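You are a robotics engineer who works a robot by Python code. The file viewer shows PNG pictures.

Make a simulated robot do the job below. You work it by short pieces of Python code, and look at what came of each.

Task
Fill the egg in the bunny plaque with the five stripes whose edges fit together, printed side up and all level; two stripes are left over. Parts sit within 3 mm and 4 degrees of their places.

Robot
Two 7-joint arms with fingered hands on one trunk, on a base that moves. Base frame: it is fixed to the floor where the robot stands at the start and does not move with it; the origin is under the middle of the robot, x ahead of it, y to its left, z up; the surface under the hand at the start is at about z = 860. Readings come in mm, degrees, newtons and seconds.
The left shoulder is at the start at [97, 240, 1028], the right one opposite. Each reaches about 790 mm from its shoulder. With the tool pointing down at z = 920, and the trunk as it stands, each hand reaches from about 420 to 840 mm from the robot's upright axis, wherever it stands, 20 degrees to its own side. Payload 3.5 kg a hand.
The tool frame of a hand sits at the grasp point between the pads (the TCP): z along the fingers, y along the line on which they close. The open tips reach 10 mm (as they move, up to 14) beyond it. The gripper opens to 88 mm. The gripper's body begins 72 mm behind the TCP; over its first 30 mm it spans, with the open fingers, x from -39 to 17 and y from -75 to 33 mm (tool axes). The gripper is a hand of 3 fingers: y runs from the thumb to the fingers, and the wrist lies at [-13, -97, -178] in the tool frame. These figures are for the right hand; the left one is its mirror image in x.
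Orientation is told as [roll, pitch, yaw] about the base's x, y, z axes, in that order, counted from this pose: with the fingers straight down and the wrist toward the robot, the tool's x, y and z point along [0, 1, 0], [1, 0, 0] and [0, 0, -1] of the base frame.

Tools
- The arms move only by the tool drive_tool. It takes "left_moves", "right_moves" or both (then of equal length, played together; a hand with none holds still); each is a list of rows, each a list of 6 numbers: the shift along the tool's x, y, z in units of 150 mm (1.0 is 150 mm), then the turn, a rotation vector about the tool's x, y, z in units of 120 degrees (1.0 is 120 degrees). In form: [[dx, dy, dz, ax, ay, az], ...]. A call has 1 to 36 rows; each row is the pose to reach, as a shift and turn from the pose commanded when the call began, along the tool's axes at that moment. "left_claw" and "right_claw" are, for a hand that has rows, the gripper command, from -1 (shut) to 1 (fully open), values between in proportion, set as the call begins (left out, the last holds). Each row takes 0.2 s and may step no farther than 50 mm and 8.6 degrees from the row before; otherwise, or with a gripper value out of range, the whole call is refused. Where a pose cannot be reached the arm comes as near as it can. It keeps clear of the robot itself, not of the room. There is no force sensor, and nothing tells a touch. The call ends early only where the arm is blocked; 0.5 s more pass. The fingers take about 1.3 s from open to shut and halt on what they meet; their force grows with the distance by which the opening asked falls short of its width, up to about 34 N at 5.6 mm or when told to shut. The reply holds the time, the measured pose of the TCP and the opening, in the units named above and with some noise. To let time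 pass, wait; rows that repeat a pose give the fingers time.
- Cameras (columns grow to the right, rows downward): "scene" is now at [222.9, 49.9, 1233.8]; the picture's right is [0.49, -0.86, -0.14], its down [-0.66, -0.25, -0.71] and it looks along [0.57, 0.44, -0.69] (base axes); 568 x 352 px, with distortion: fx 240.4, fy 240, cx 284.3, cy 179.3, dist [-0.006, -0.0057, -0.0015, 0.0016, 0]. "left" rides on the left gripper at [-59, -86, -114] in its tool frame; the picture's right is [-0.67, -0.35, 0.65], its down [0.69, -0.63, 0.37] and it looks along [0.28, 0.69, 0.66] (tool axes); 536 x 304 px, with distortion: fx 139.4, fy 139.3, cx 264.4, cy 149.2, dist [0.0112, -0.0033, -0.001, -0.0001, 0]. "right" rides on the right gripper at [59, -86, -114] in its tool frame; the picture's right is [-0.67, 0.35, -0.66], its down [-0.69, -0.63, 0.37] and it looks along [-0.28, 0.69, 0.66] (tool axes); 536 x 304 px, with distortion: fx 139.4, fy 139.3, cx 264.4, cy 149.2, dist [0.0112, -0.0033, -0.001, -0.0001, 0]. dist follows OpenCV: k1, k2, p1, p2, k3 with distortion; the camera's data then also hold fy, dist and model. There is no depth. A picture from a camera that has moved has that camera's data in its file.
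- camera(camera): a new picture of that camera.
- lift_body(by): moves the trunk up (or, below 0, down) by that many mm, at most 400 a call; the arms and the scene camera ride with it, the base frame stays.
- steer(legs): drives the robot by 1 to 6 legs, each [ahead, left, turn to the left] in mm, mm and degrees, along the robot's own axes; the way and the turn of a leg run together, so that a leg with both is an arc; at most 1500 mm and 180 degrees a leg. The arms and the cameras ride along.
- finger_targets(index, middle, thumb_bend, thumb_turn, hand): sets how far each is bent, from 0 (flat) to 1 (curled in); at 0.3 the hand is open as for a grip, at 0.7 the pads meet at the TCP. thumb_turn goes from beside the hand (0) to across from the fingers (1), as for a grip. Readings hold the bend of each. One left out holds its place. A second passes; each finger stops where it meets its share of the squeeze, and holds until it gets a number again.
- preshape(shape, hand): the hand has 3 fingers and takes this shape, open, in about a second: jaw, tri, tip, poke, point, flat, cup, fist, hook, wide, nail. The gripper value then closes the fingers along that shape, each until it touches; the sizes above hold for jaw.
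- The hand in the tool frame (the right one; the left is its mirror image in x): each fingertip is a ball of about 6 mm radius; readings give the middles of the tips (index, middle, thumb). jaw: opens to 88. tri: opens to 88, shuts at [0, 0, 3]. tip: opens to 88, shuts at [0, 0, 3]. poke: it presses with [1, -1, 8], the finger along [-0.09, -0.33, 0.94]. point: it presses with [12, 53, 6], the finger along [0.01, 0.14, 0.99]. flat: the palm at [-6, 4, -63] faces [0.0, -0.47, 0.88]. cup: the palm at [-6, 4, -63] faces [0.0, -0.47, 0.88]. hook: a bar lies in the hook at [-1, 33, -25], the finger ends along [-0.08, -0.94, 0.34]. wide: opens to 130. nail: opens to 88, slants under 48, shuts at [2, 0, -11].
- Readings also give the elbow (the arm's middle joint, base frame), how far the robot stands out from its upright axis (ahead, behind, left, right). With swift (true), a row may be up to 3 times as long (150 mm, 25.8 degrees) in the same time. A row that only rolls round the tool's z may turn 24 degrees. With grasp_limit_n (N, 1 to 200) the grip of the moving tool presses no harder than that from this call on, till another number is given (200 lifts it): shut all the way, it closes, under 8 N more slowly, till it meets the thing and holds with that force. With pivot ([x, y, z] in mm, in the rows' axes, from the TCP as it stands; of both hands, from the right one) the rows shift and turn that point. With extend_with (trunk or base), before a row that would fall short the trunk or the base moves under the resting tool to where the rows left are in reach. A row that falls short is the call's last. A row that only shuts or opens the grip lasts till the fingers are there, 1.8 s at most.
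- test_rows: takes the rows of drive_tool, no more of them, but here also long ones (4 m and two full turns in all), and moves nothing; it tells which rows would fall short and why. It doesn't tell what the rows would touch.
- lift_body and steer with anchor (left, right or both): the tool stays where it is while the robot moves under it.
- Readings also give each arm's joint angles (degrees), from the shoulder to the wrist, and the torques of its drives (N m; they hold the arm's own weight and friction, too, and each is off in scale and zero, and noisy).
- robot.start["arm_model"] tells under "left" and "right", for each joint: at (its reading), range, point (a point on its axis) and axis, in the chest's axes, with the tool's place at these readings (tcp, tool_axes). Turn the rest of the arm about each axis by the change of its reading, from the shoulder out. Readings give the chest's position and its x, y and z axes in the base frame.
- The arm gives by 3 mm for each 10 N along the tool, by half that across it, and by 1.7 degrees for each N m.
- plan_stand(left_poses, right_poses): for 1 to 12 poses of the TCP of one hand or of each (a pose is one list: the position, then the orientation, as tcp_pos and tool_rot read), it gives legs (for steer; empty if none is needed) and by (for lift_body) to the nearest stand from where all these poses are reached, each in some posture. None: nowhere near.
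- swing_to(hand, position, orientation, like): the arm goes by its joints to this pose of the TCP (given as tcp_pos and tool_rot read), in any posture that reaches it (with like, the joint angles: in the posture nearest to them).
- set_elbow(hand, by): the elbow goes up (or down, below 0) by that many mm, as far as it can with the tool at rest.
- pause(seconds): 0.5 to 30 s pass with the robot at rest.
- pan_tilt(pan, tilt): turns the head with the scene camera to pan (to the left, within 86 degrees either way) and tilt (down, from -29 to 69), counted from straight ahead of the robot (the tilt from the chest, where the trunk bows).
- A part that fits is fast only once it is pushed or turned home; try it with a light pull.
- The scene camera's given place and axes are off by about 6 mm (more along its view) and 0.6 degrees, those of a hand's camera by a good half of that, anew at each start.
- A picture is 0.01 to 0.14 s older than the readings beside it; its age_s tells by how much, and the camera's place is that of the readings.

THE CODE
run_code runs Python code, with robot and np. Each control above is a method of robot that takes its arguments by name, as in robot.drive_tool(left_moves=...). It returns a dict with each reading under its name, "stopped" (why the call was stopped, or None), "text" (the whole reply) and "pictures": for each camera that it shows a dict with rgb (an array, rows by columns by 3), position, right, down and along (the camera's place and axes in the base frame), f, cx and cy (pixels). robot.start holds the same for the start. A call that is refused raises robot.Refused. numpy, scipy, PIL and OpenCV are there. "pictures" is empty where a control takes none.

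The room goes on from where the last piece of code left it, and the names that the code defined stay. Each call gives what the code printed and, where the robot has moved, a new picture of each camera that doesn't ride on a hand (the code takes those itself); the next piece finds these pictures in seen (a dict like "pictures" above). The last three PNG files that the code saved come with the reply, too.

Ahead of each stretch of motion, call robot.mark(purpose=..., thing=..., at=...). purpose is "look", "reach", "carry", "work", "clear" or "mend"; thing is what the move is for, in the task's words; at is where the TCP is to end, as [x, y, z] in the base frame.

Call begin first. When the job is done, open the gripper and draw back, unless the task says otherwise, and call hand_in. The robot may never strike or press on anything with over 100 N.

Request:
begin()

```text
The code runs in /workdir/runs/start0.
t: 0.0
left_tcp_pos: [361.8, 366.5, 1187.8]
left_tool_rot: [0.0, 0.0, -0.1]
left_opening: 87.7
left_shape: jaw
left_bend: [0.3, 0.3, 0.3, 0.97]
left_fingertips: [[-5.3, 48.8, 1.3], [8.2, 49.2, 2.3], [-0.4, -49.9, 0.2]]
left_joint angles: [11.3, 109.6, 67.1, 105.1, 162.2, -139.7, 90.0]
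left_joint torques: [2.7, 10.45, 3.24, -2.72, -0.07, 0.08, -0.04]
left_elbow: [135.2, 515.0, 1148.4]
right_tcp_pos: [404.0, -37.5, 1180.7]
right_tool_rot: [0.0, 0.1, 0.0]
right_opening: 87.6
right_shape: jaw
right_bend: [0.3, 0.3, 0.3, 0.97]
right_fingertips: [[4.9, 48.6, 2.3], [-8.8, 50.2, 3.4], [0.0, -49.7, 0.7]]
right_joint angles: [156.2, 58.2, -78.6, 106.9, -111.7, 118.0, -136.5]
right_joint torques: [8.3, 1.52, 4.47, -4.63, -0.26, -0.25, 0.14]
right_elbow: [275.4, -331.2, 1291.6]
trunk travel left (down, up): [-125.0, 330.0]
robot x, y, heading: [1.6, -5.1, 0.1]
stands out: [467.0, 238.0, 583.0, 386.0]
chest position: [57.9, 1.7, 1038.9]
chest axes: [[0.9587, -0.0003, -0.2843], [0.0, 1.0, -0.0012], [0.2843, 0.0011, 0.9587]]
head pan, tilt: [30.5, 29.9]
at 0 s; pictures: scene
```

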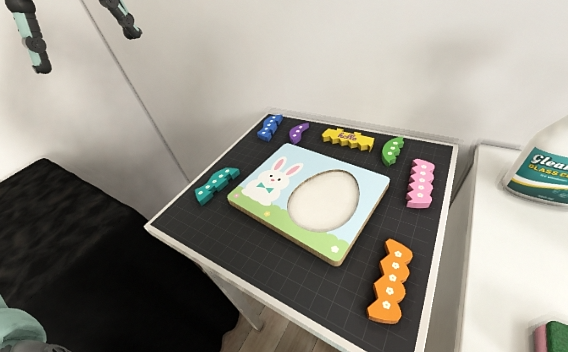

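```python
import numpy as np, cv2
from PIL import Image
print(robot.start.keys())
for k,v in robot.start.items():
    if k not in('pictures','text'): print(k, v)
def show(p,name,scale=3,box=None):
    im=p['rgb'] if isinstance(p,dict) else p
    if box: im=im[box[1]:box[3],box[0]:box[2]]
    im=cv2.resize(im,None,fx=scale,fy=scale,interpolation=cv2.INTER_CUBIC)
    Image.fromarray(im).save(name)
r=robot.camera(camera='scene')
s0=r['pictures']['scene']
print({k:v for k,v in s0.items() if k!='rgb'})
show(s0,'a.png',4,(140,90,480,352))
l0=robot.camera(camera='left')['pictures']['left']; show(l0,'l.png',2)
r0=robot.camera(camera='right')['pictures']['right']; show(r0,'r.png',2)
print({k:v for k,v in l0.items() if k!='rgb'})
print({k:v for k,v in r0.items() if k!='rgb'})
```

```text
dict_keys(['stopped', 'text', 't', 'left_tcp_pos', 'left_tool_rot', 'left_opening', 'left_shape', 'left_bend', 'left_fingertips', 'left_joint angles', 'left_joint torques', 'left_elbow', 'right_tcp_pos', 'right_tool_rot', 'right_opening', 'right_shape', 'right_bend', 'right_fingertips', 'right_joint angles', 'right_joint torques', 'right_elbow', 'trunk travel left (down, up)', 'robot x, y, heading', 'stands out', 'chest position', 'chest axes', 'head pan, tilt', 'pictures', 'arm_model'])
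stopped None
t 0.0
left_tcp_pos [361.8, 366.5, 1187.8]
left_tool_rot [0.0, 0.0, -0.1]
left_opening 87.7
left_shape jaw
left_bend [0.3, 0.3, 0.3, 0.97]
left_fingertips [[-5.3, 48.8, 1.3], [8.2, 49.2, 2.3], [-0.4, -49.9, 0.2]]
left_joint angles [11.3, 109.6, 67.1, 105.1, 162.2, -139.7, 90.0]
left_joint torques [2.7, 10.45, 3.24, -2.72, -0.07, 0.08, -0.04]
left_elbow [135.2, 515.0, 1148.4]
right_tcp_pos [404.0, -37.5, 1180.7]
right_tool_rot [0.0, 0.1, 0.0]
right_opening 87.6
right_shape jaw
right_bend [0.3, 0.3, 0.3, 0.97]
right_fingertips [[4.9, 48.6, 2.3], [-8.8, 50.2, 3.4], [0.0, -49.7, 0.7]]
right_joint angles [156.2, 58.2, -78.6, 106.9, -111.7, 118.0, -136.5]
right_joint torques [8.3, 1.52, 4.47, -4.63, -0.26, -0.25, 0.14]
right_elbow [275.4, -331.2, 1291.6]
trunk travel left (down, up) [-125.0, 330.0]
robot x, y, heading [1.6, -5.1, 0.1]
stands out [467.0, 238.0, 583.0, 386.0]
chest position [57.9, 1.7, 1038.9]
chest axes [[0.9587, -0.0003, -0.2843], [0.0, 1.0, -0.0012], [0.2843, 0.0011, 0.9587]]
head pan, tilt [30.5, 29.9]
arm_model {'left': {'at': [11.29, 109.56, 67.15, 105.09, 162.18, -139.72, 89.97], 'range': [[-66.0, 170.0], [-23.0, 147.0], [-147.0, 147.0], [2.0, 144.0], [-164.0, 164.0], [-164.0, 164.0], [-172.0, 172.0]], 'point': [[36.5, 171.8, 0.7], [40.4, 239.1, 1.2], [39.5, 324.2, 31.4], [43.2, 513.4, 128.7], [62.2, 485.9, 218.7], [99.8, 376.9, 375.2], [144.1, 376.9, 342.6]], 'axis': [[0.0012, -0.955, -0.2966], [0.9801, -0.0578, 0.19], [0.0094, -0.9422, -0.335], [0.9802, 0.075, -0.1833], [-0.1934, 0.5607, -0.8051], [-0.916, 0.0001, -0.4011], [-0.8055, -0.001, 0.5926]], 'slides': [False, False, False, False, False, False, False], 'tcp': [243.6, 364.4, 232.6], 'tool_axes': [[-0.0002, 1.0, 0.0015], [0.958, -0.0003, 0.2866], [0.2866, 0.0015, -0.958]]}, 'right': {'at':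 [156.21, 58.24, -78.6, 106.89, -111.74, 117.95, -136.46], 'range': [[-66.0, 170.0], [-23.0, 147.0], [-147.0, 147.0], [2.0, 144.0], [-164.0, 164.0], [-164.0, 164.0], [-172.0, 172.0]], 'point': [[36.6, -174.2, 0.3], [44.5, -230.4, 36.7], [71.8, -268.7, 113.8], [137.6, -332.1, 306.0], [145.4, -245.8, 347.3], [142.7, -53.8, 377.6], [187.0, -53.7, 344.9]], 'axis': [[-0.0006, -0.9557, 0.2944], [0.9163, -0.1185, -0.3827], [0.3017, -0.4243, 0.8538], [-0.9503, -0.0613, 0.3054], [-0.0137, 0.9878, 0.1555], [0.0477, 0.6292, -0.7758], [0.8048, 0.0021, -0.5936]], 'slides': [False, False, False, False, False, False, False], 'tcp': [286.3, -40.7, 234.8], 'tool_axes': [[-0.0012, 1.0, 0.0018], [0.9584, 0.0006, 0.2855], [0.2855, 0.0021, -0.9584]]}}
{'position': array([ 222.9,   49.9, 1233.8]), 'right': array([ 0.4864, -0.8619, -0.1432]), 'down': array([-0.6586, -0.2539, -0.7084]), 'along': array([ 0.5742,  0.4389, -0.6911]), 'f': 240.4, 'cx': 284.3, 'cy': 179.3, 'fy': 240.0, 'dist': array([-0.006 , -0.0057, -0.0015,  0.0016,  0.    ]), 'model': 'radial', 'age_s': 0.101}
{'position': array([ 276.2,  309.3, 1303.2]), 'right': array([-0.3486, -0.6711, -0.6543]), 'down': array([-0.6295,  0.6848, -0.367 ]), 'along': array([ 0.6944,  0.2839, -0.6612]), 'f': 139.4, 'cx': 264.4, 'cy': 149.2, 'fy': 139.3, 'dist': array([ 0.0112, -0.0033, -0.001 , -0.0001,  0.    ]), 'model': 'radial', 'age_s': 0.103}
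{'position': array([ 317.2,   22. , 1293.4]), 'right': array([ 0.3502, -0.6696,  0.655 ]), 'down': array([-0.631 , -0.6854, -0.3634]), 'along': array([ 0.6922, -0.286 , -0.6626]), 'f': 139.4, 'cx': 264.4, 'cy': 149.2, 'fy': 139.3, 'dist': array([ 0.0112, -0.0033, -0.001 , -0.0001,  0.    ]), 'model': 'radial', 'age_s': 0.097}
at 0 s; pictures: a.png, l.png, r.png
```

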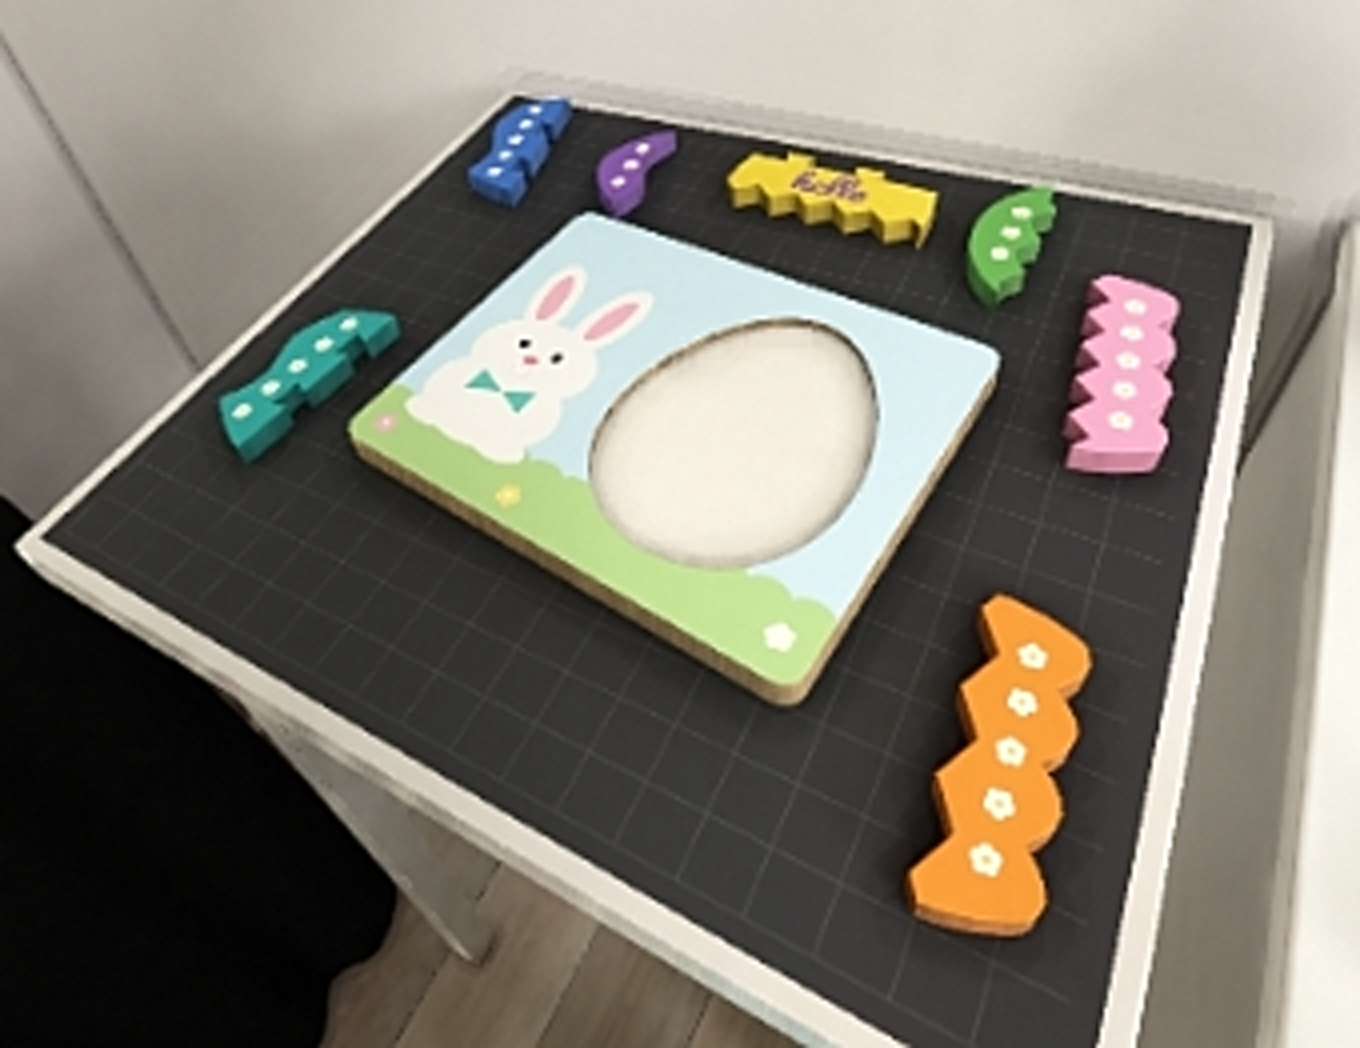

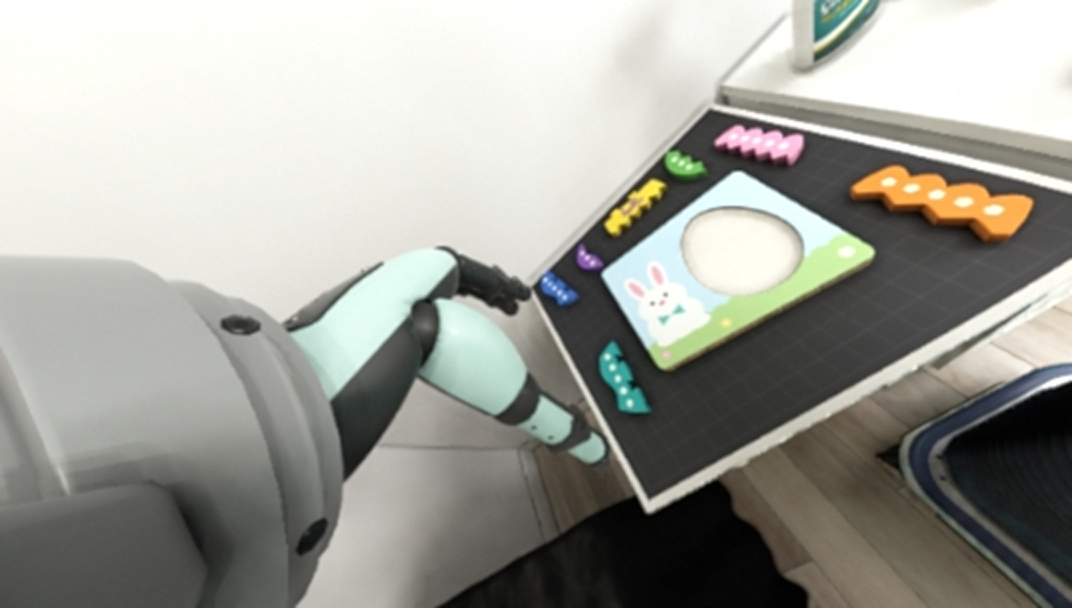

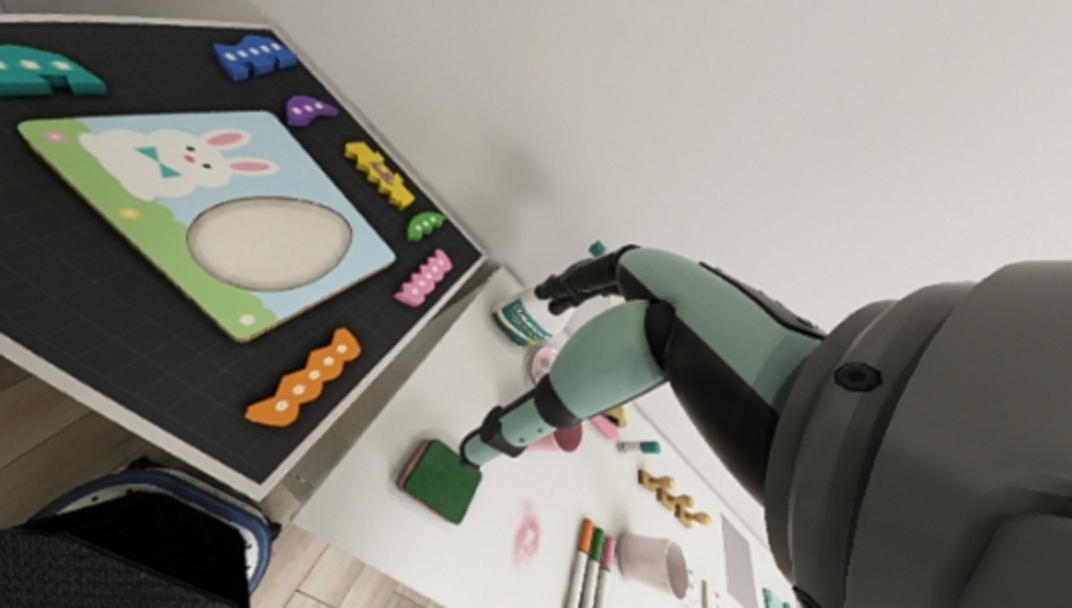

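```python
def K(p): return np.array([[p['f'],0,p['cx']],[0,p.get('fy',p['f']),p['cy']],[0,0,1.]])
def Rc(p):
    R=np.array([p['right'],p['down'],p['along']],float)
    U,S,Vt=np.linalg.svd(R); return U@Vt
def proj(p,P):
    P=np.asarray(P,float); sh=P.shape[:-1]
    c=(P.reshape(-1,3)-p['position'])@Rc(p).T
    x=c[:,0]/c[:,2]; y=c[:,1]/c[:,2]
    k1,k2,p1,p2,k3=p['dist']; r2=x*x+y*y
    rad=1+k1*r2+k2*r2*r2+k3*r2**3
    xd=x*rad+2*p1*x*y+p2*(r2+2*x*x); yd=y*rad+p1*(r2+2*y*y)+2*p2*x*y
    uv=np.stack([p['f']*xd+p['cx'],p['fy']*yd+p['cy']],-1)
    uv[(c[:,2]<=1)|(r2>7)]=-1000
    return uv.reshape(sh+(2,))
def ray(p,uv):
    uv=np.asarray(uv,float).reshape(-1,1,2)
    n=cv2.undistortPointsIter(uv,K(p),np.array(p['dist'],float),None,None,(3,50,1e-9)).reshape(-1,2)
    d=np.c_[n,np.ones(len(n))]@Rc(p)
    return d/np.linalg.norm(d,axis=1,keepdims=True)
def onz(p,uv,z):
    d=ray(p,uv); t=(z-p['position'][2])/d[:,2]
    return p['position']+d*t[:,None]
def tri(obs):
    A=np.zeros((3,3));b=np.zeros(3)
    for p,uv in obs:
        d=ray(p,uv)[0]; M=np.eye(3)-np.outer(d,d); A+=M; b+=M@p['position']
    X=np.linalg.solve(A,b)
    return X,[np.round(proj(p,X)-np.array(uv),1) for p,uv in obs]
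def avgcam(name,n=8):
    ps=[robot.camera(camera=name)['pictures'][name] for i in range(n)]
    p=dict(ps[-1]); p['rgb']=np.mean([q['rgb'].astype(float) for q in ps],0).round().astype(np.uint8)
    for k in('position','right','down','along'): p[k]=np.mean([q[k] for q in ps],0)
    return p
S0=avgcam('scene');L0=avgcam('left');R0=avgcam('right')
def sp(x,y): return (140+(x+.5)/4-.5,90+(y+.5)/4-.5)
def hp(x,y): return ((x+.5)/2-.5,(y+.5)/2-.5)
for n,a,b,c in [('white flower',(779,636),(846,252),(247,320)),('yellow fl',(508,494),(726,323),(129,213)),('pink fl',(386,422),(666,354),(56,136)),('nose',(531,360),(660,302),(190,159)),('or1',(986,859),(993,209),(282,406)),('or5',(1032,655),(890,182),(342,349))]:
    print(n,tri([(S0,sp(*a)),(L0,hp(*b)),(R0,hp(*c))]))
```

```text
white flower (array([406.73099572, 123.03160992, 879.61409894]), [array([-1.6,  0.4]), array([-0.5, -0.7]), array([0.6, 0.6])])
yellow fl (array([422.88641396, 262.16929349, 881.94167352]), [array([-1.1, -0. ]), array([-0.6, -0.7]), array([0.3, 1.1])])
pink fl (array([437.27628424, 345.81778633, 883.6716407 ]), [array([-0.6, -0.5]), array([-0.6, -0.5]), array([-0.1,  1.6])])
nose (array([505.65537881, 299.45934159, 880.62584217]), [array([-0.6, -0. ]), array([-0.3, -0.3]), array([0.3, 0.7])])
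or1 (array([360.8848044 ,  32.99832534, 874.37158553]), [array([-2.1,  0.2]), array([-0.1, -0.6]), array([0.9, 0.2])])
or5 (array([440.32695926,  34.81731495, 875.19589514]), [array([-1.7,  0.9]), array([-0.7, -1. ]), array([0.2, 0.4])])
at 0 s; pictures: none, as the robot has not moved
```

```python
def ortho(p,z,xr=(300,760),yr=(-30,480),res=0.4,interp=cv2.INTER_CUBIC):
    xs=np.arange(xr[1],xr[0],-res); ys=np.arange(yr[1],yr[0],-res)
    Y,X=np.meshgrid(ys,xs)
    uv=proj(p,np.stack([X,Y,np.full_like(X,z)],-1)).astype(np.float32)
    return cv2.remap(p['rgb'],uv[...,0],uv[...,1],interp)
def grid(im,xr,yr,res,step=50):
    im=im.copy()
    for x in range(int(np.ceil(xr[0]/step))*step,int(xr[1]),step):
        v=int(round((xr[1]-x)/res)); cv2.line(im,(0,v),(12,v),(255,0,0),1); cv2.putText(im,str(x),(14,v+4),0,0.45,(255,60,60),1)
    for y in range(int(np.ceil(yr[0]/step))*step,int(yr[1]),step):
        u=int(round((yr[1]-y)/res)); cv2.line(im,(u,0),(u,12),(255,0,0),1); cv2.putText(im,str(y),(u-12,26),0,0.45,(255,60,60),1)
    return im
xr=(300,800);yr=(-40,500)
for p,n in((S0,'a'),(L0,'l'),(R0,'r')):
    Image.fromarray(grid(ortho(p,876,xr,yr,0.45),xr,yr,0.45)).save(n+'.png')
```

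```text
at 0 s; pictures: a.png, l.png, r.png
```

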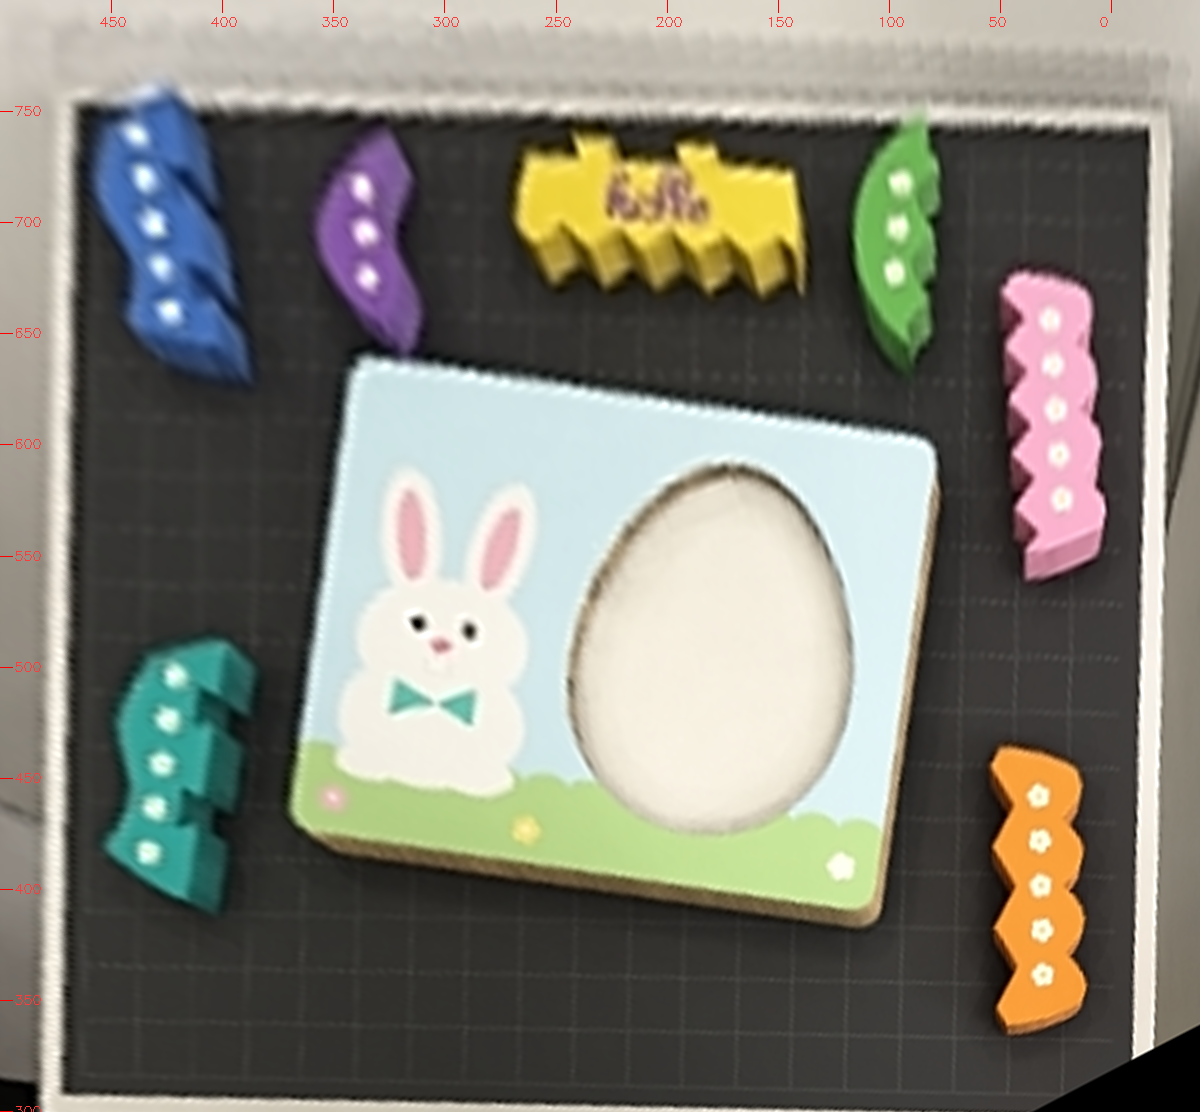

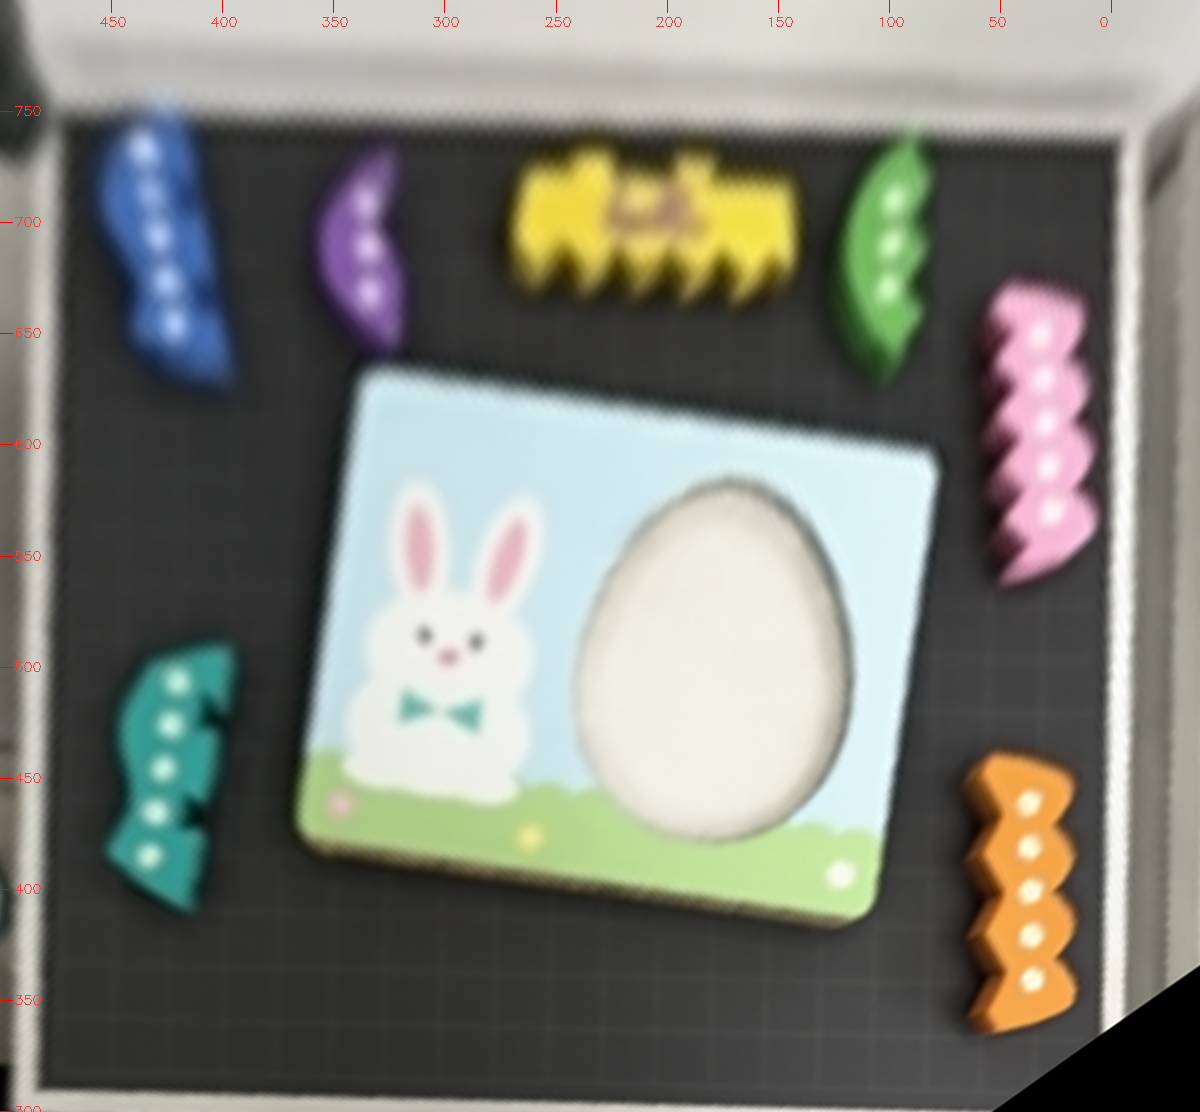

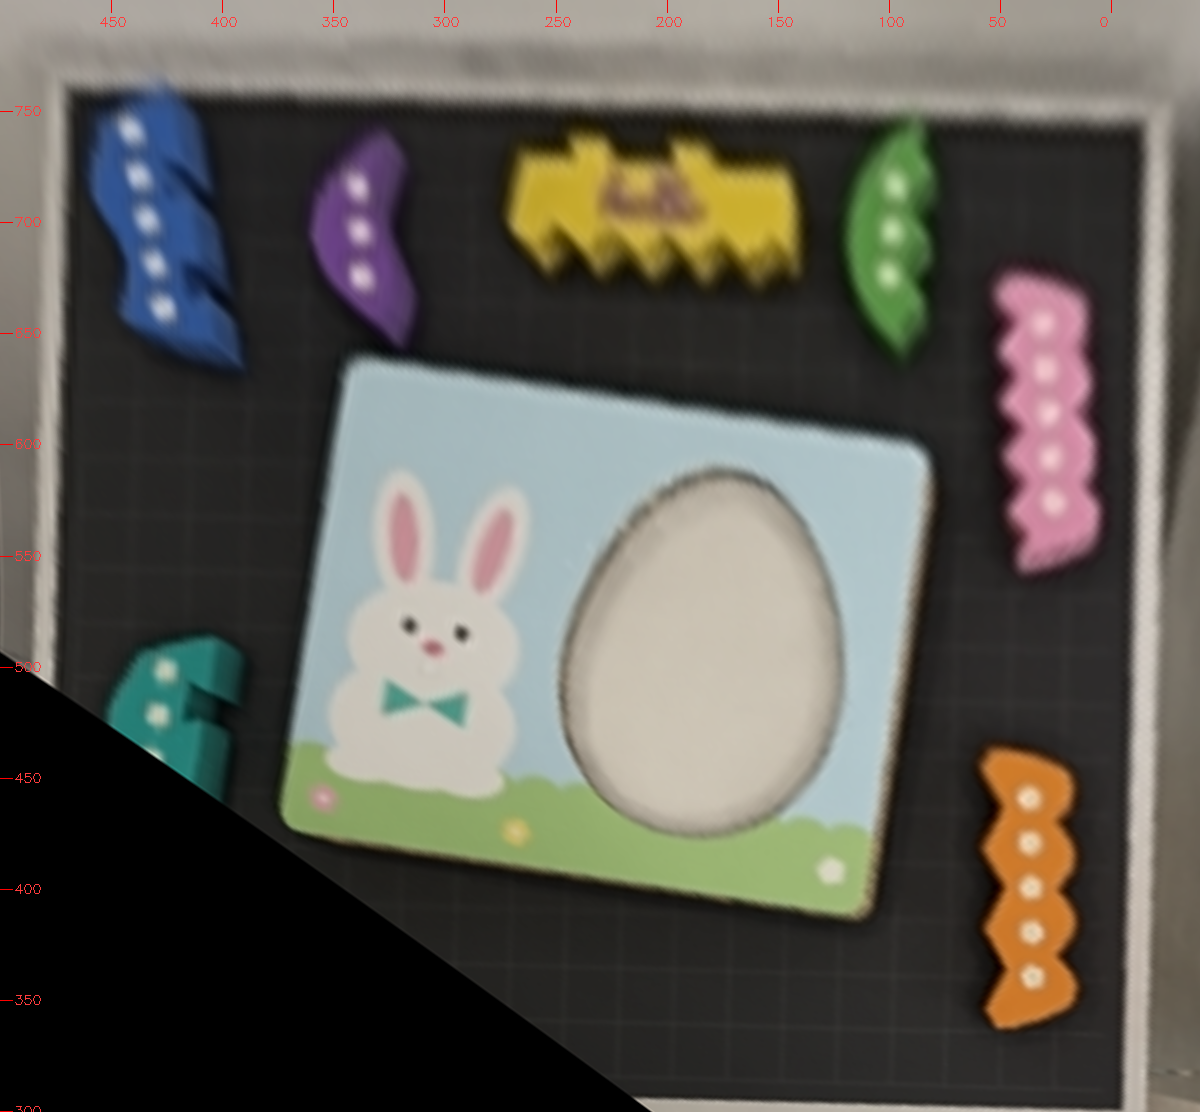

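```python
S0=avgcam('scene',16)
def crop(p,box,scale,gamma=0.7):
    im=p['rgb'][box[1]:box[3],box[0]:box[2]]
    im=cv2.resize(im,None,fx=scale,fy=scale,interpolation=cv2.INTER_LANCZOS4)
    return (255*(im/255.)**gamma).astype(np.uint8)
Image.fromarray(crop(S0,(250,105,380,160),11)).save('a.png')
Image.fromarray(np.hstack([crop(S0,(375,130,445,215),10),crop(S0,(185,140,250,225),10)])).save('b.png')
Image.fromarray(np.vstack([crop(R0,(0,5,180,70),8),crop(L0,(260,140,440,210),8)])).save('c.png')
```

```text
at 0 s; pictures: a.png, b.png, c.png
```

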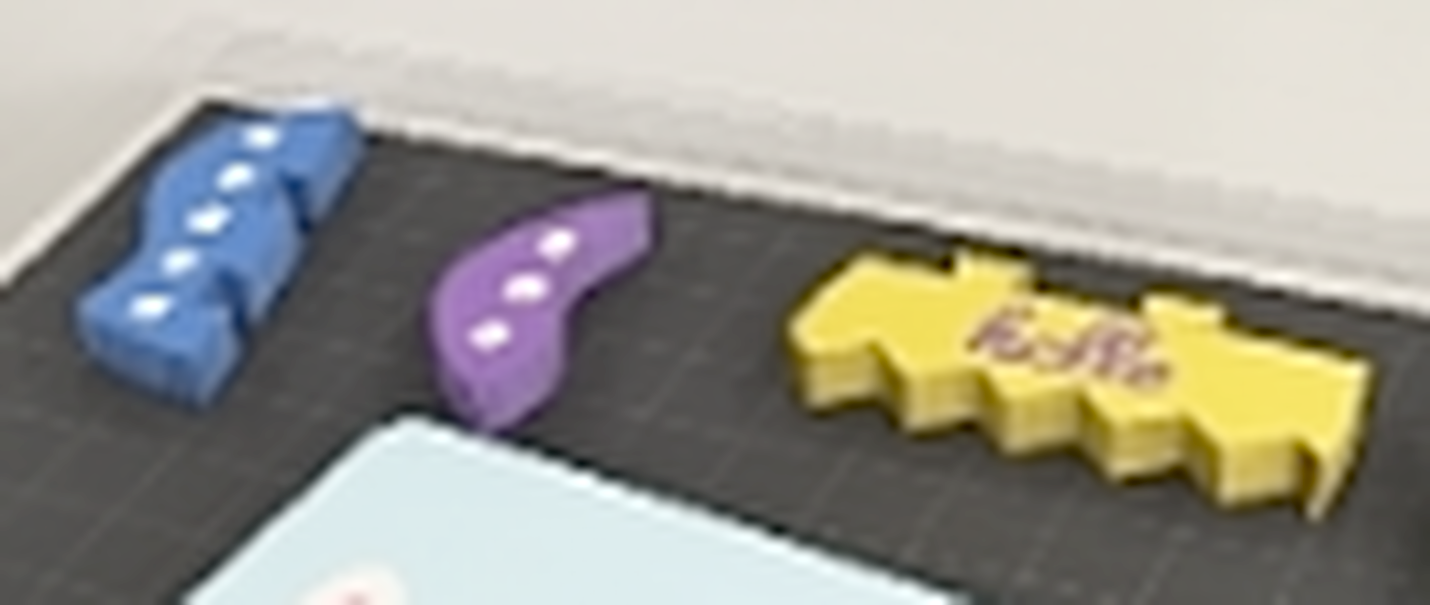

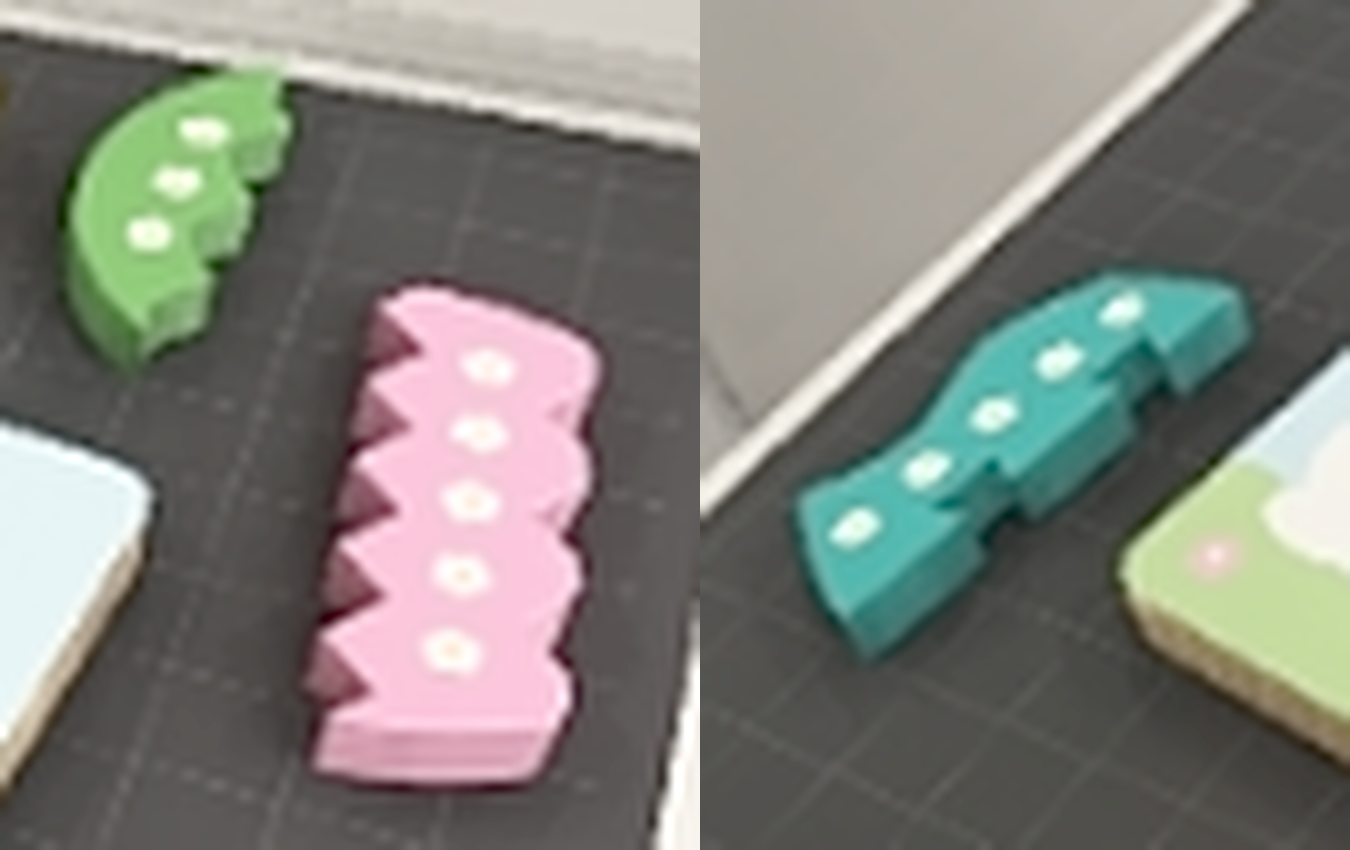

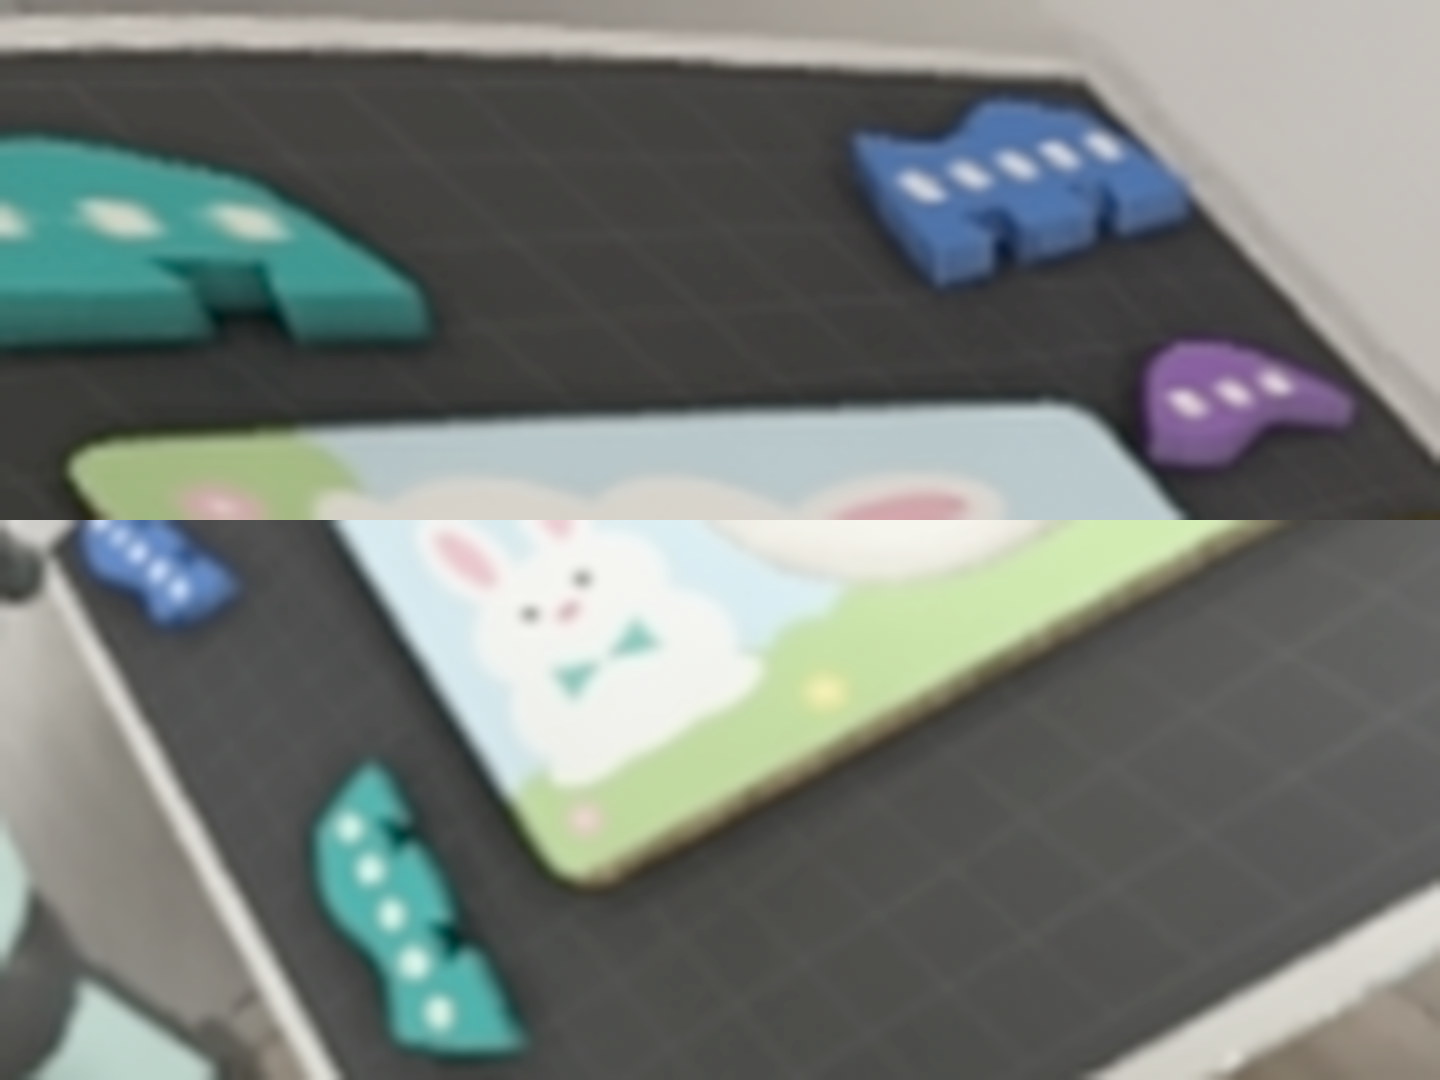

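```python
from scipy.spatial.transform import Rotation as Rot
R00=np.array([[0,1,0],[1,0,0],[0,0,-1.]]).T
def Rtool(rpy): return Rot.from_euler('xyz',rpy,degrees=True).as_matrix()@R00
st=robot.start
def rel(p0,r0,p1,r1):
    A=Rtool(r0);B=Rtool(r1)
    return list(A.T@(np.array(p1,float)-p0)/150)+list(Rot.from_matrix(A.T@B).as_rotvec(degrees=True)/120)
G={'purple':([695,338,878],88),'teal':([457,425,878],82),'yellow':([708,205,878],-3),'pink':([615,28,878],92),'green':([697,98,878],-92),'top':([570,170,882],-7),'bot':([440,185,882],-7)}
for h in('left','right'):
    for n,(p,yaw) in G.items():
        r=robot.plan_stand(**{h+'_poses':[p+[0,0,yaw]]})
        print(h,n,r['text'][:300].replace('\n',' | '))
```

```text
left purple legs: [[75.0, 75.0, 0.0], [0.0, 0.0, -15.0]] | by: 0.0
left teal legs: [] | by: 0.0
left yellow legs: [[0.0, 0.0, -15.0]] | by: 0.0
left pink legs: [[0.0, 0.0, -30.0]] | by: 0.0
left green legs: [[75.0, 150.0, 0.0], [0.0, 0.0, -30.0]] | by: 0.0
left top legs: [] | by: 0.0
left bot legs: [] | by: 0.0
right purple legs: [[75.0, 225.0, 0.0], [0.0, 0.0, 30.0]] | by: 0.0
right teal legs: [[75.0, 225.0, 0.0]] | by: 0.0
right yellow legs: [[75.0, 225.0, 0.0]] | by: 0.0
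right pink legs: [[0.0, 0.0, 15.0]] | by: -100.0
right green legs: [[75.0, 225.0, 0.0], [0.0, 0.0, 15.0]] | by: 0.0
right top legs: [[0.0, 0.0, 15.0]] | by: 0.0
right bot legs: [] | by: 0.0
at 0 s; pictures: scene
```

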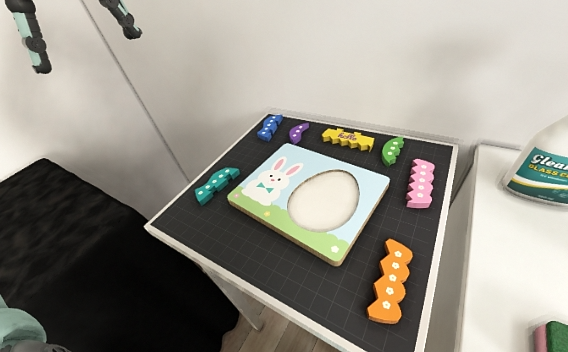

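```python
def P(n,dz=0): 
    p,y=G[n]; return [p[0],p[1],p[2]+dz,0,0,y]
def ps(L,R):
    a={}
    if L:a['left_poses']=[P(n) for n in L]+[P(n,50) for n in L[:5]]
    if R:a['right_poses']=[P(n) for n in R]+[P(n,50) for n in R[:5]]
    r=robot.plan_stand(**a); print(L,R,r['text'][:200].replace('\n',' | '))
ps(['purple','teal','yellow','pink','green','top','bot'],[])
ps([],['purple','teal','yellow','pink','green','top','bot'])
ps(['purple','teal','yellow','green','top','bot'],['pink','bot'])
ps(['yellow','green','top','bot'],['purple','teal','pink','bot','top'])
ps(['teal','yellow','green','top','bot'],['purple','pink','bot','top'])
for n in G:
    p,y=G[n]
    r=robot.test_rows(left_moves=[rel(st['left_tcp_pos'],st['left_tool_rot'],p,[0,0,y])])
    print(n,r['text'][:600])
```

```text
['purple', 'teal', 'yellow', 'pink', 'green', 'top', 'bot'] [] legs: [[0.0, -75.0, 0.0], [0.0, 0.0, -30.0]] | by: -100.0
[] ['purple', 'teal', 'yellow', 'pink', 'green', 'top', 'bot'] legs: [[0.0, 0.0, 60.0]] | by: -100.0
['purple', 'teal', 'yellow', 'green', 'top', 'bot'] ['pink', 'bot'] legs: None | by: None
['yellow', 'green', 'top', 'bot'] ['purple', 'teal', 'pink', 'bot', 'top'] legs: None | by: None
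['teal', 'yellow', 'green', 'top', 'bot'] ['purple', 'pink', 'bot', 'top'] legs: None | by: None
purple left hand would fall short: row 1 (row 1: joint 2 at its end (1 is at the shoulder); short by 123.0 mm and 23.0 degrees; another posture of the arm reaches the last pose; with extend_with the robot looks for a place from which the rows are in reach)
left fingertips at the last pose, as now bent (base frame): [[700.0, 387.0, 879.0], [686.0, 388.0, 878.0], [691.0, 288.0, 880.0]]
teal every row is in reach
left fingertips at the last pose, as now bent (base frame): [[467.0, 473.0, 879.0], [453.0, 476.0, 878.0], [448.0, 375.0, 880.0]]
yellow left hand would fall short: row 1 (row 1: joint 1, 2 at its end (1 is at the shoulder); short by 95.0 mm and 0.0 degrees; another posture of the arm reaches the last pose; with extend_with the robot looks for a place from which the rows are in reach)
left fingertips at the last pose, as now bent (base frame): [[755.0, 198.0, 879.0], [757.0, 212.0, 878.0], [656.0, 208.0, 880.0]]
pink left hand would fall short: row 1 (row 1: joint 2 at its end (1 is at the shoulder); short by 267.0 mm and 47.0 degrees; the last pose is in reach with the trunk moved by -100.0 mm; with extend_with the robot looks for a place from which the rows are in reach)
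left fingertips at the last pose, as now bent (base frame): [[617.0, 77.0, 879.0], [603.0, 78.0, 878.0], [615.0, -22.0, 880.0]]
green left hand would fall short: row 1 (row 1: joint 1, 2 at its end (1 is at the shoulder); short by 167.0 mm and 29.0 degrees; the last pose is in reach with the trunk moved by -50.0 mm; with extend_with the robot looks for a place from which the rows are in reach)
left fingertips at the last pose, as now bent (base frame): [[689.0, 49.0, 879.0], [703.0, 48.0, 878.0], [697.0, 148.0, 880.0]]
top every row is in reach
left fingertips at the last pose, as now bent (base frame): [[616.0, 159.0, 883.0], [619.0, 173.0, 882.0], [519.0, 176.0, 884.0]]
bot every row is in reach
left fingertips at the last pose, as now bent (base frame): [[486.0, 174.0, 883.0], [489.0, 188.0, 882.0], [389.0, 191.0, 884.0]]
at 0 s; pictures: scene
```

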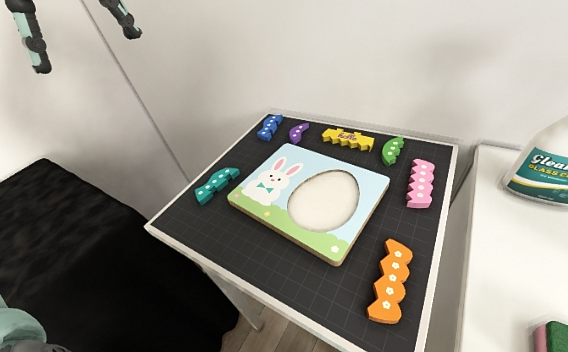

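```python
from scipy.optimize import least_squares
AM=robot.start['arm_model']
def fk(h,q,chest,full=False):
    m=AM[h]; R=np.eye(3); t=np.zeros(3); pts=[]
    for i in range(7):
        a=np.array(m['axis'][i]); a/=np.linalg.norm(a); p=np.array(m['point'][i])
        pts.append(R@p+t)
        Ri=Rot.from_rotvec(a*np.radians(q[i]-m['at'][i])).as_matrix()
        t=R@(p-Ri@p)+t; R=R@Ri
    cp,C=chest
    pos=cp+C@(R@np.array(m['tcp'])+t); Rt=C@R@np.array(m['tool_axes']).T
    if full: return pos,Rt,[cp+C@p for p in pts]
    return pos,Rt
def chest_of(r): return np.array(r['chest position']),np.array(r['chest axes']).T
ch0=chest_of(st)
for h in('left','right'):
    p,R,pts=fk(h,st[h+'_joint angles'],ch0,True); print(p,np.round(R,3),np.round(pts))
def ik(h,pos,rpy,chest,q0,w=0.02,qref=None):
    lo,hi=np.array(AM[h]['range']).T; Rt=Rtool(rpy); qref=q0 if qref is None else qref
    def f(q):
        p,R=fk(h,q,chest)
        return np.r_[p-pos,3*Rot.from_matrix(R@Rt.T).as_rotvec(degrees=True),w*(q-qref)]
    s=least_squares(f,np.clip(q0,lo+3.1,hi-3.1),bounds=(lo+3,hi-3))
    return s.x,np.linalg.norm(s.fun[:3]),np.linalg.norm(s.fun[3:6])/3
rng=np.random.default_rng(0)
def postures(h,pos,rpy,chest,n=25):
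    lo,hi=np.array(AM[h]['range']).T; out=[]
    for i in range(n):
        q,e,a=ik(h,np.array(pos,float),rpy,chest,rng.uniform(lo+4,hi-4),w=0.002)
        if e<2 and a<1: out.append(q)
    return out
for n in('purple','top'):
    for q in postures('left',G[n][0],[0,0,G[n][1]],ch0):
        print(n,np.round(q),np.round(fk('left',q,ch0,True)[2][3]))
```

```text
[ 357.60665522  366.04650659 1192.09996843] [[ 0.     1.     0.002]
 [ 1.    -0.     0.   ]
 [ 0.     0.002 -1.   ]] [[  93.  173. 1029.]
 [  97.  241. 1028.]
 [ 105.  326. 1057.]
 [ 136.  515. 1150.]
 [ 180.  488. 1230.]
 [ 260.  379. 1370.]
 [ 294.  379. 1326.]]
[ 398.8411438   -38.75146658 1182.30998238] [[-0.001  1.    -0.   ]
 [ 1.     0.001 -0.   ]
 [-0.    -0.    -1.   ]] [[  93. -173. 1029.]
 [ 111. -229. 1062.]
 [ 159. -267. 1128.]
 [ 277. -330. 1294.]
 [ 296. -244. 1331.]
 [ 302.  -51. 1360.]
 [ 335.  -51. 1316.]]
purple [  92.   41.  -50.   47.  161.  141. -134.] [ 406.  323. 1019.]
purple [ 124.    9.  144.   47.   -4.   77. -121.] [ 407.  165. 1109.]
purple [ 124.    9.  144.   47.   -4.   77. -121.] [ 407.  165. 1109.]
purple [ 116.    2.  117.   47. -109.  -85.   94.] [ 408.  147. 1068.]
purple [ 124.    9.  144.   47.   -4.   77. -121.] [ 407.  165. 1109.]
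purple [ 111.   46. -101.   47. -138.  114. -107.] [ 405.  319. 1093.]
purple [ 100.    1.   72.   47.   53.  107. -151.] [ 409.  162. 1000.]
purple [  88.   10.   35.   47.  -12. -129.  113.] [409. 209. 964.]
purple [ 123.   38. -142.   47.  -93.   93.  -99.] [ 405.  276. 1135.]
purple [  88.   36.  -34.   47.  139.  147. -145.] [407. 312. 996.]
purple [ 119.   42. -127.   47.  132. -101.  142.] [ 405.  296. 1123.]
purple [  84.   21.    6.   46.   96.  145. -161.] [408. 259. 961.]
purple [ 115.    2.  113.   47.   25.   86. -136.] [ 408.  147. 1062.]
purple [  86.   13.   25.   47.    3. -135.  120.] [409. 226. 960.]
purple [108.   0.  94.  47. -84. -95.  93.] [ 408.  148. 1032.]
top [ 96.  71. -73. 116.  85. -81.  90.] [ 334.  444. 1078.]
top [ 87.  69. -61. 116.  85. -89.  89.] [ 335.  445. 1046.]
top [  58.   29.   -9.  114.   83. -142.   83.] [334. 333. 851.]
top [106.  73. -86. 116.  84. -73.  91.] [ 332.  438. 1112.]
top [  62.   44.  -22.  115.   85. -125.   86.] [338. 391. 902.]
top [ 79.  65. -51. 116.  86. -96.  89.] [ 337.  442. 1016.]
top [ 148.   58. -143.  115. -121.   34.  -98.] [ 320.  346. 1248.]
top [ 66. -20.  31. 115.  97. 143.  96.] [307.  98. 848.]
top [ 149.   57. -144.  115. -121.   33.  -97.] [ 319.  343. 1250.]
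top [ 57.  23.  -5. 114. 143. 147. 143.] [332. 307. 838.]
top [ 66. -20.  31. 115.  97. 143.  96.] [307.  98. 848.]
top [ 141.   64. -131.  115.   79.  -45.   96.] [ 323.  380. 1218.]
at 0 s; pictures: none, as the robot has not moved
```

```python
xr=(-200,900);yr=(-500,900)
ims=[grid(ortho(p,z,xr,yr,2.0),xr,yr,2.0,100) for z in(0,280) for p in(L0,R0)]
im=np.vstack([np.hstack(ims[:2]),np.hstack(ims[2:])])
Image.fromarray((255*(im/255.)**0.7).astype(np.uint8)).save('a.png')
def reach_ok(h,p,rpy):
    r=robot.test_rows(**{h+'_moves':[rel(st[h+'_tcp_pos'],st[h+'_tool_rot'],p,rpy)]})
    return r['text'].split('\n')[0]
for n in('pink','green','bot','top'):
    print(n,reach_ok('right',G[n][0],[0,0,G[n][1]]))
for n in ('pink',):
    for q in postures('right',G[n][0],[0,0,G[n][1]],ch0,12):
        print(n,np.round(q),np.round(fk('right',q,ch0,True)[2][3]))
```

```text
pink right hand would fall short: row 1 (row 1: joint 7 at its end (1 is at the shoulder); short by 158.0 mm and 38.0 degrees; another posture of the arm reaches the last pose; with extend_with the robot looks for a place from which the rows are in reach)
green right hand would fall short: row 1 (row 1: the arm would meet the robot's body; short by 159.0 mm and 33.0 degrees; no clear posture reaches the last pose from here; it does with the base 141.0 mm ahead and 141.0 to the left; with extend_with the robot looks for a place from which the rows are in reach)
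bot every row is in reach
top every row is in reach
pink [ 129.   28. -129.   59. -161.  -59.  -63.] [ 401. -210. 1155.]
pink [ 134.   22. -144.   59. -140.  -61.  -73.] [ 392. -181. 1169.]
pink [  83.    5.   -2.   58.   95. -128.   -8.] [ 393. -172.  933.]
pink [  91.  -16.   43.   59.   61. -146.  -17.] [364. -84. 951.]
pink [ 124.   31. -118.   59.  -28.   60.   93.] [ 407. -229. 1139.]
pink [  87.  -11.   30.   59.   72. -144.  -12.] [ 371. -106.  938.]
pink [ 84.  -3.  13.  58. 161. 137.  68.] [ 382. -140.  930.]
pink [134. -14. 144.  59.  69. 104.  40.] [ 350.  -47. 1112.]
pink [ 97. -20.  57.  59. 110. 145.  40.] [357. -65. 968.]
at 0 s; pictures: scene, a.png
```

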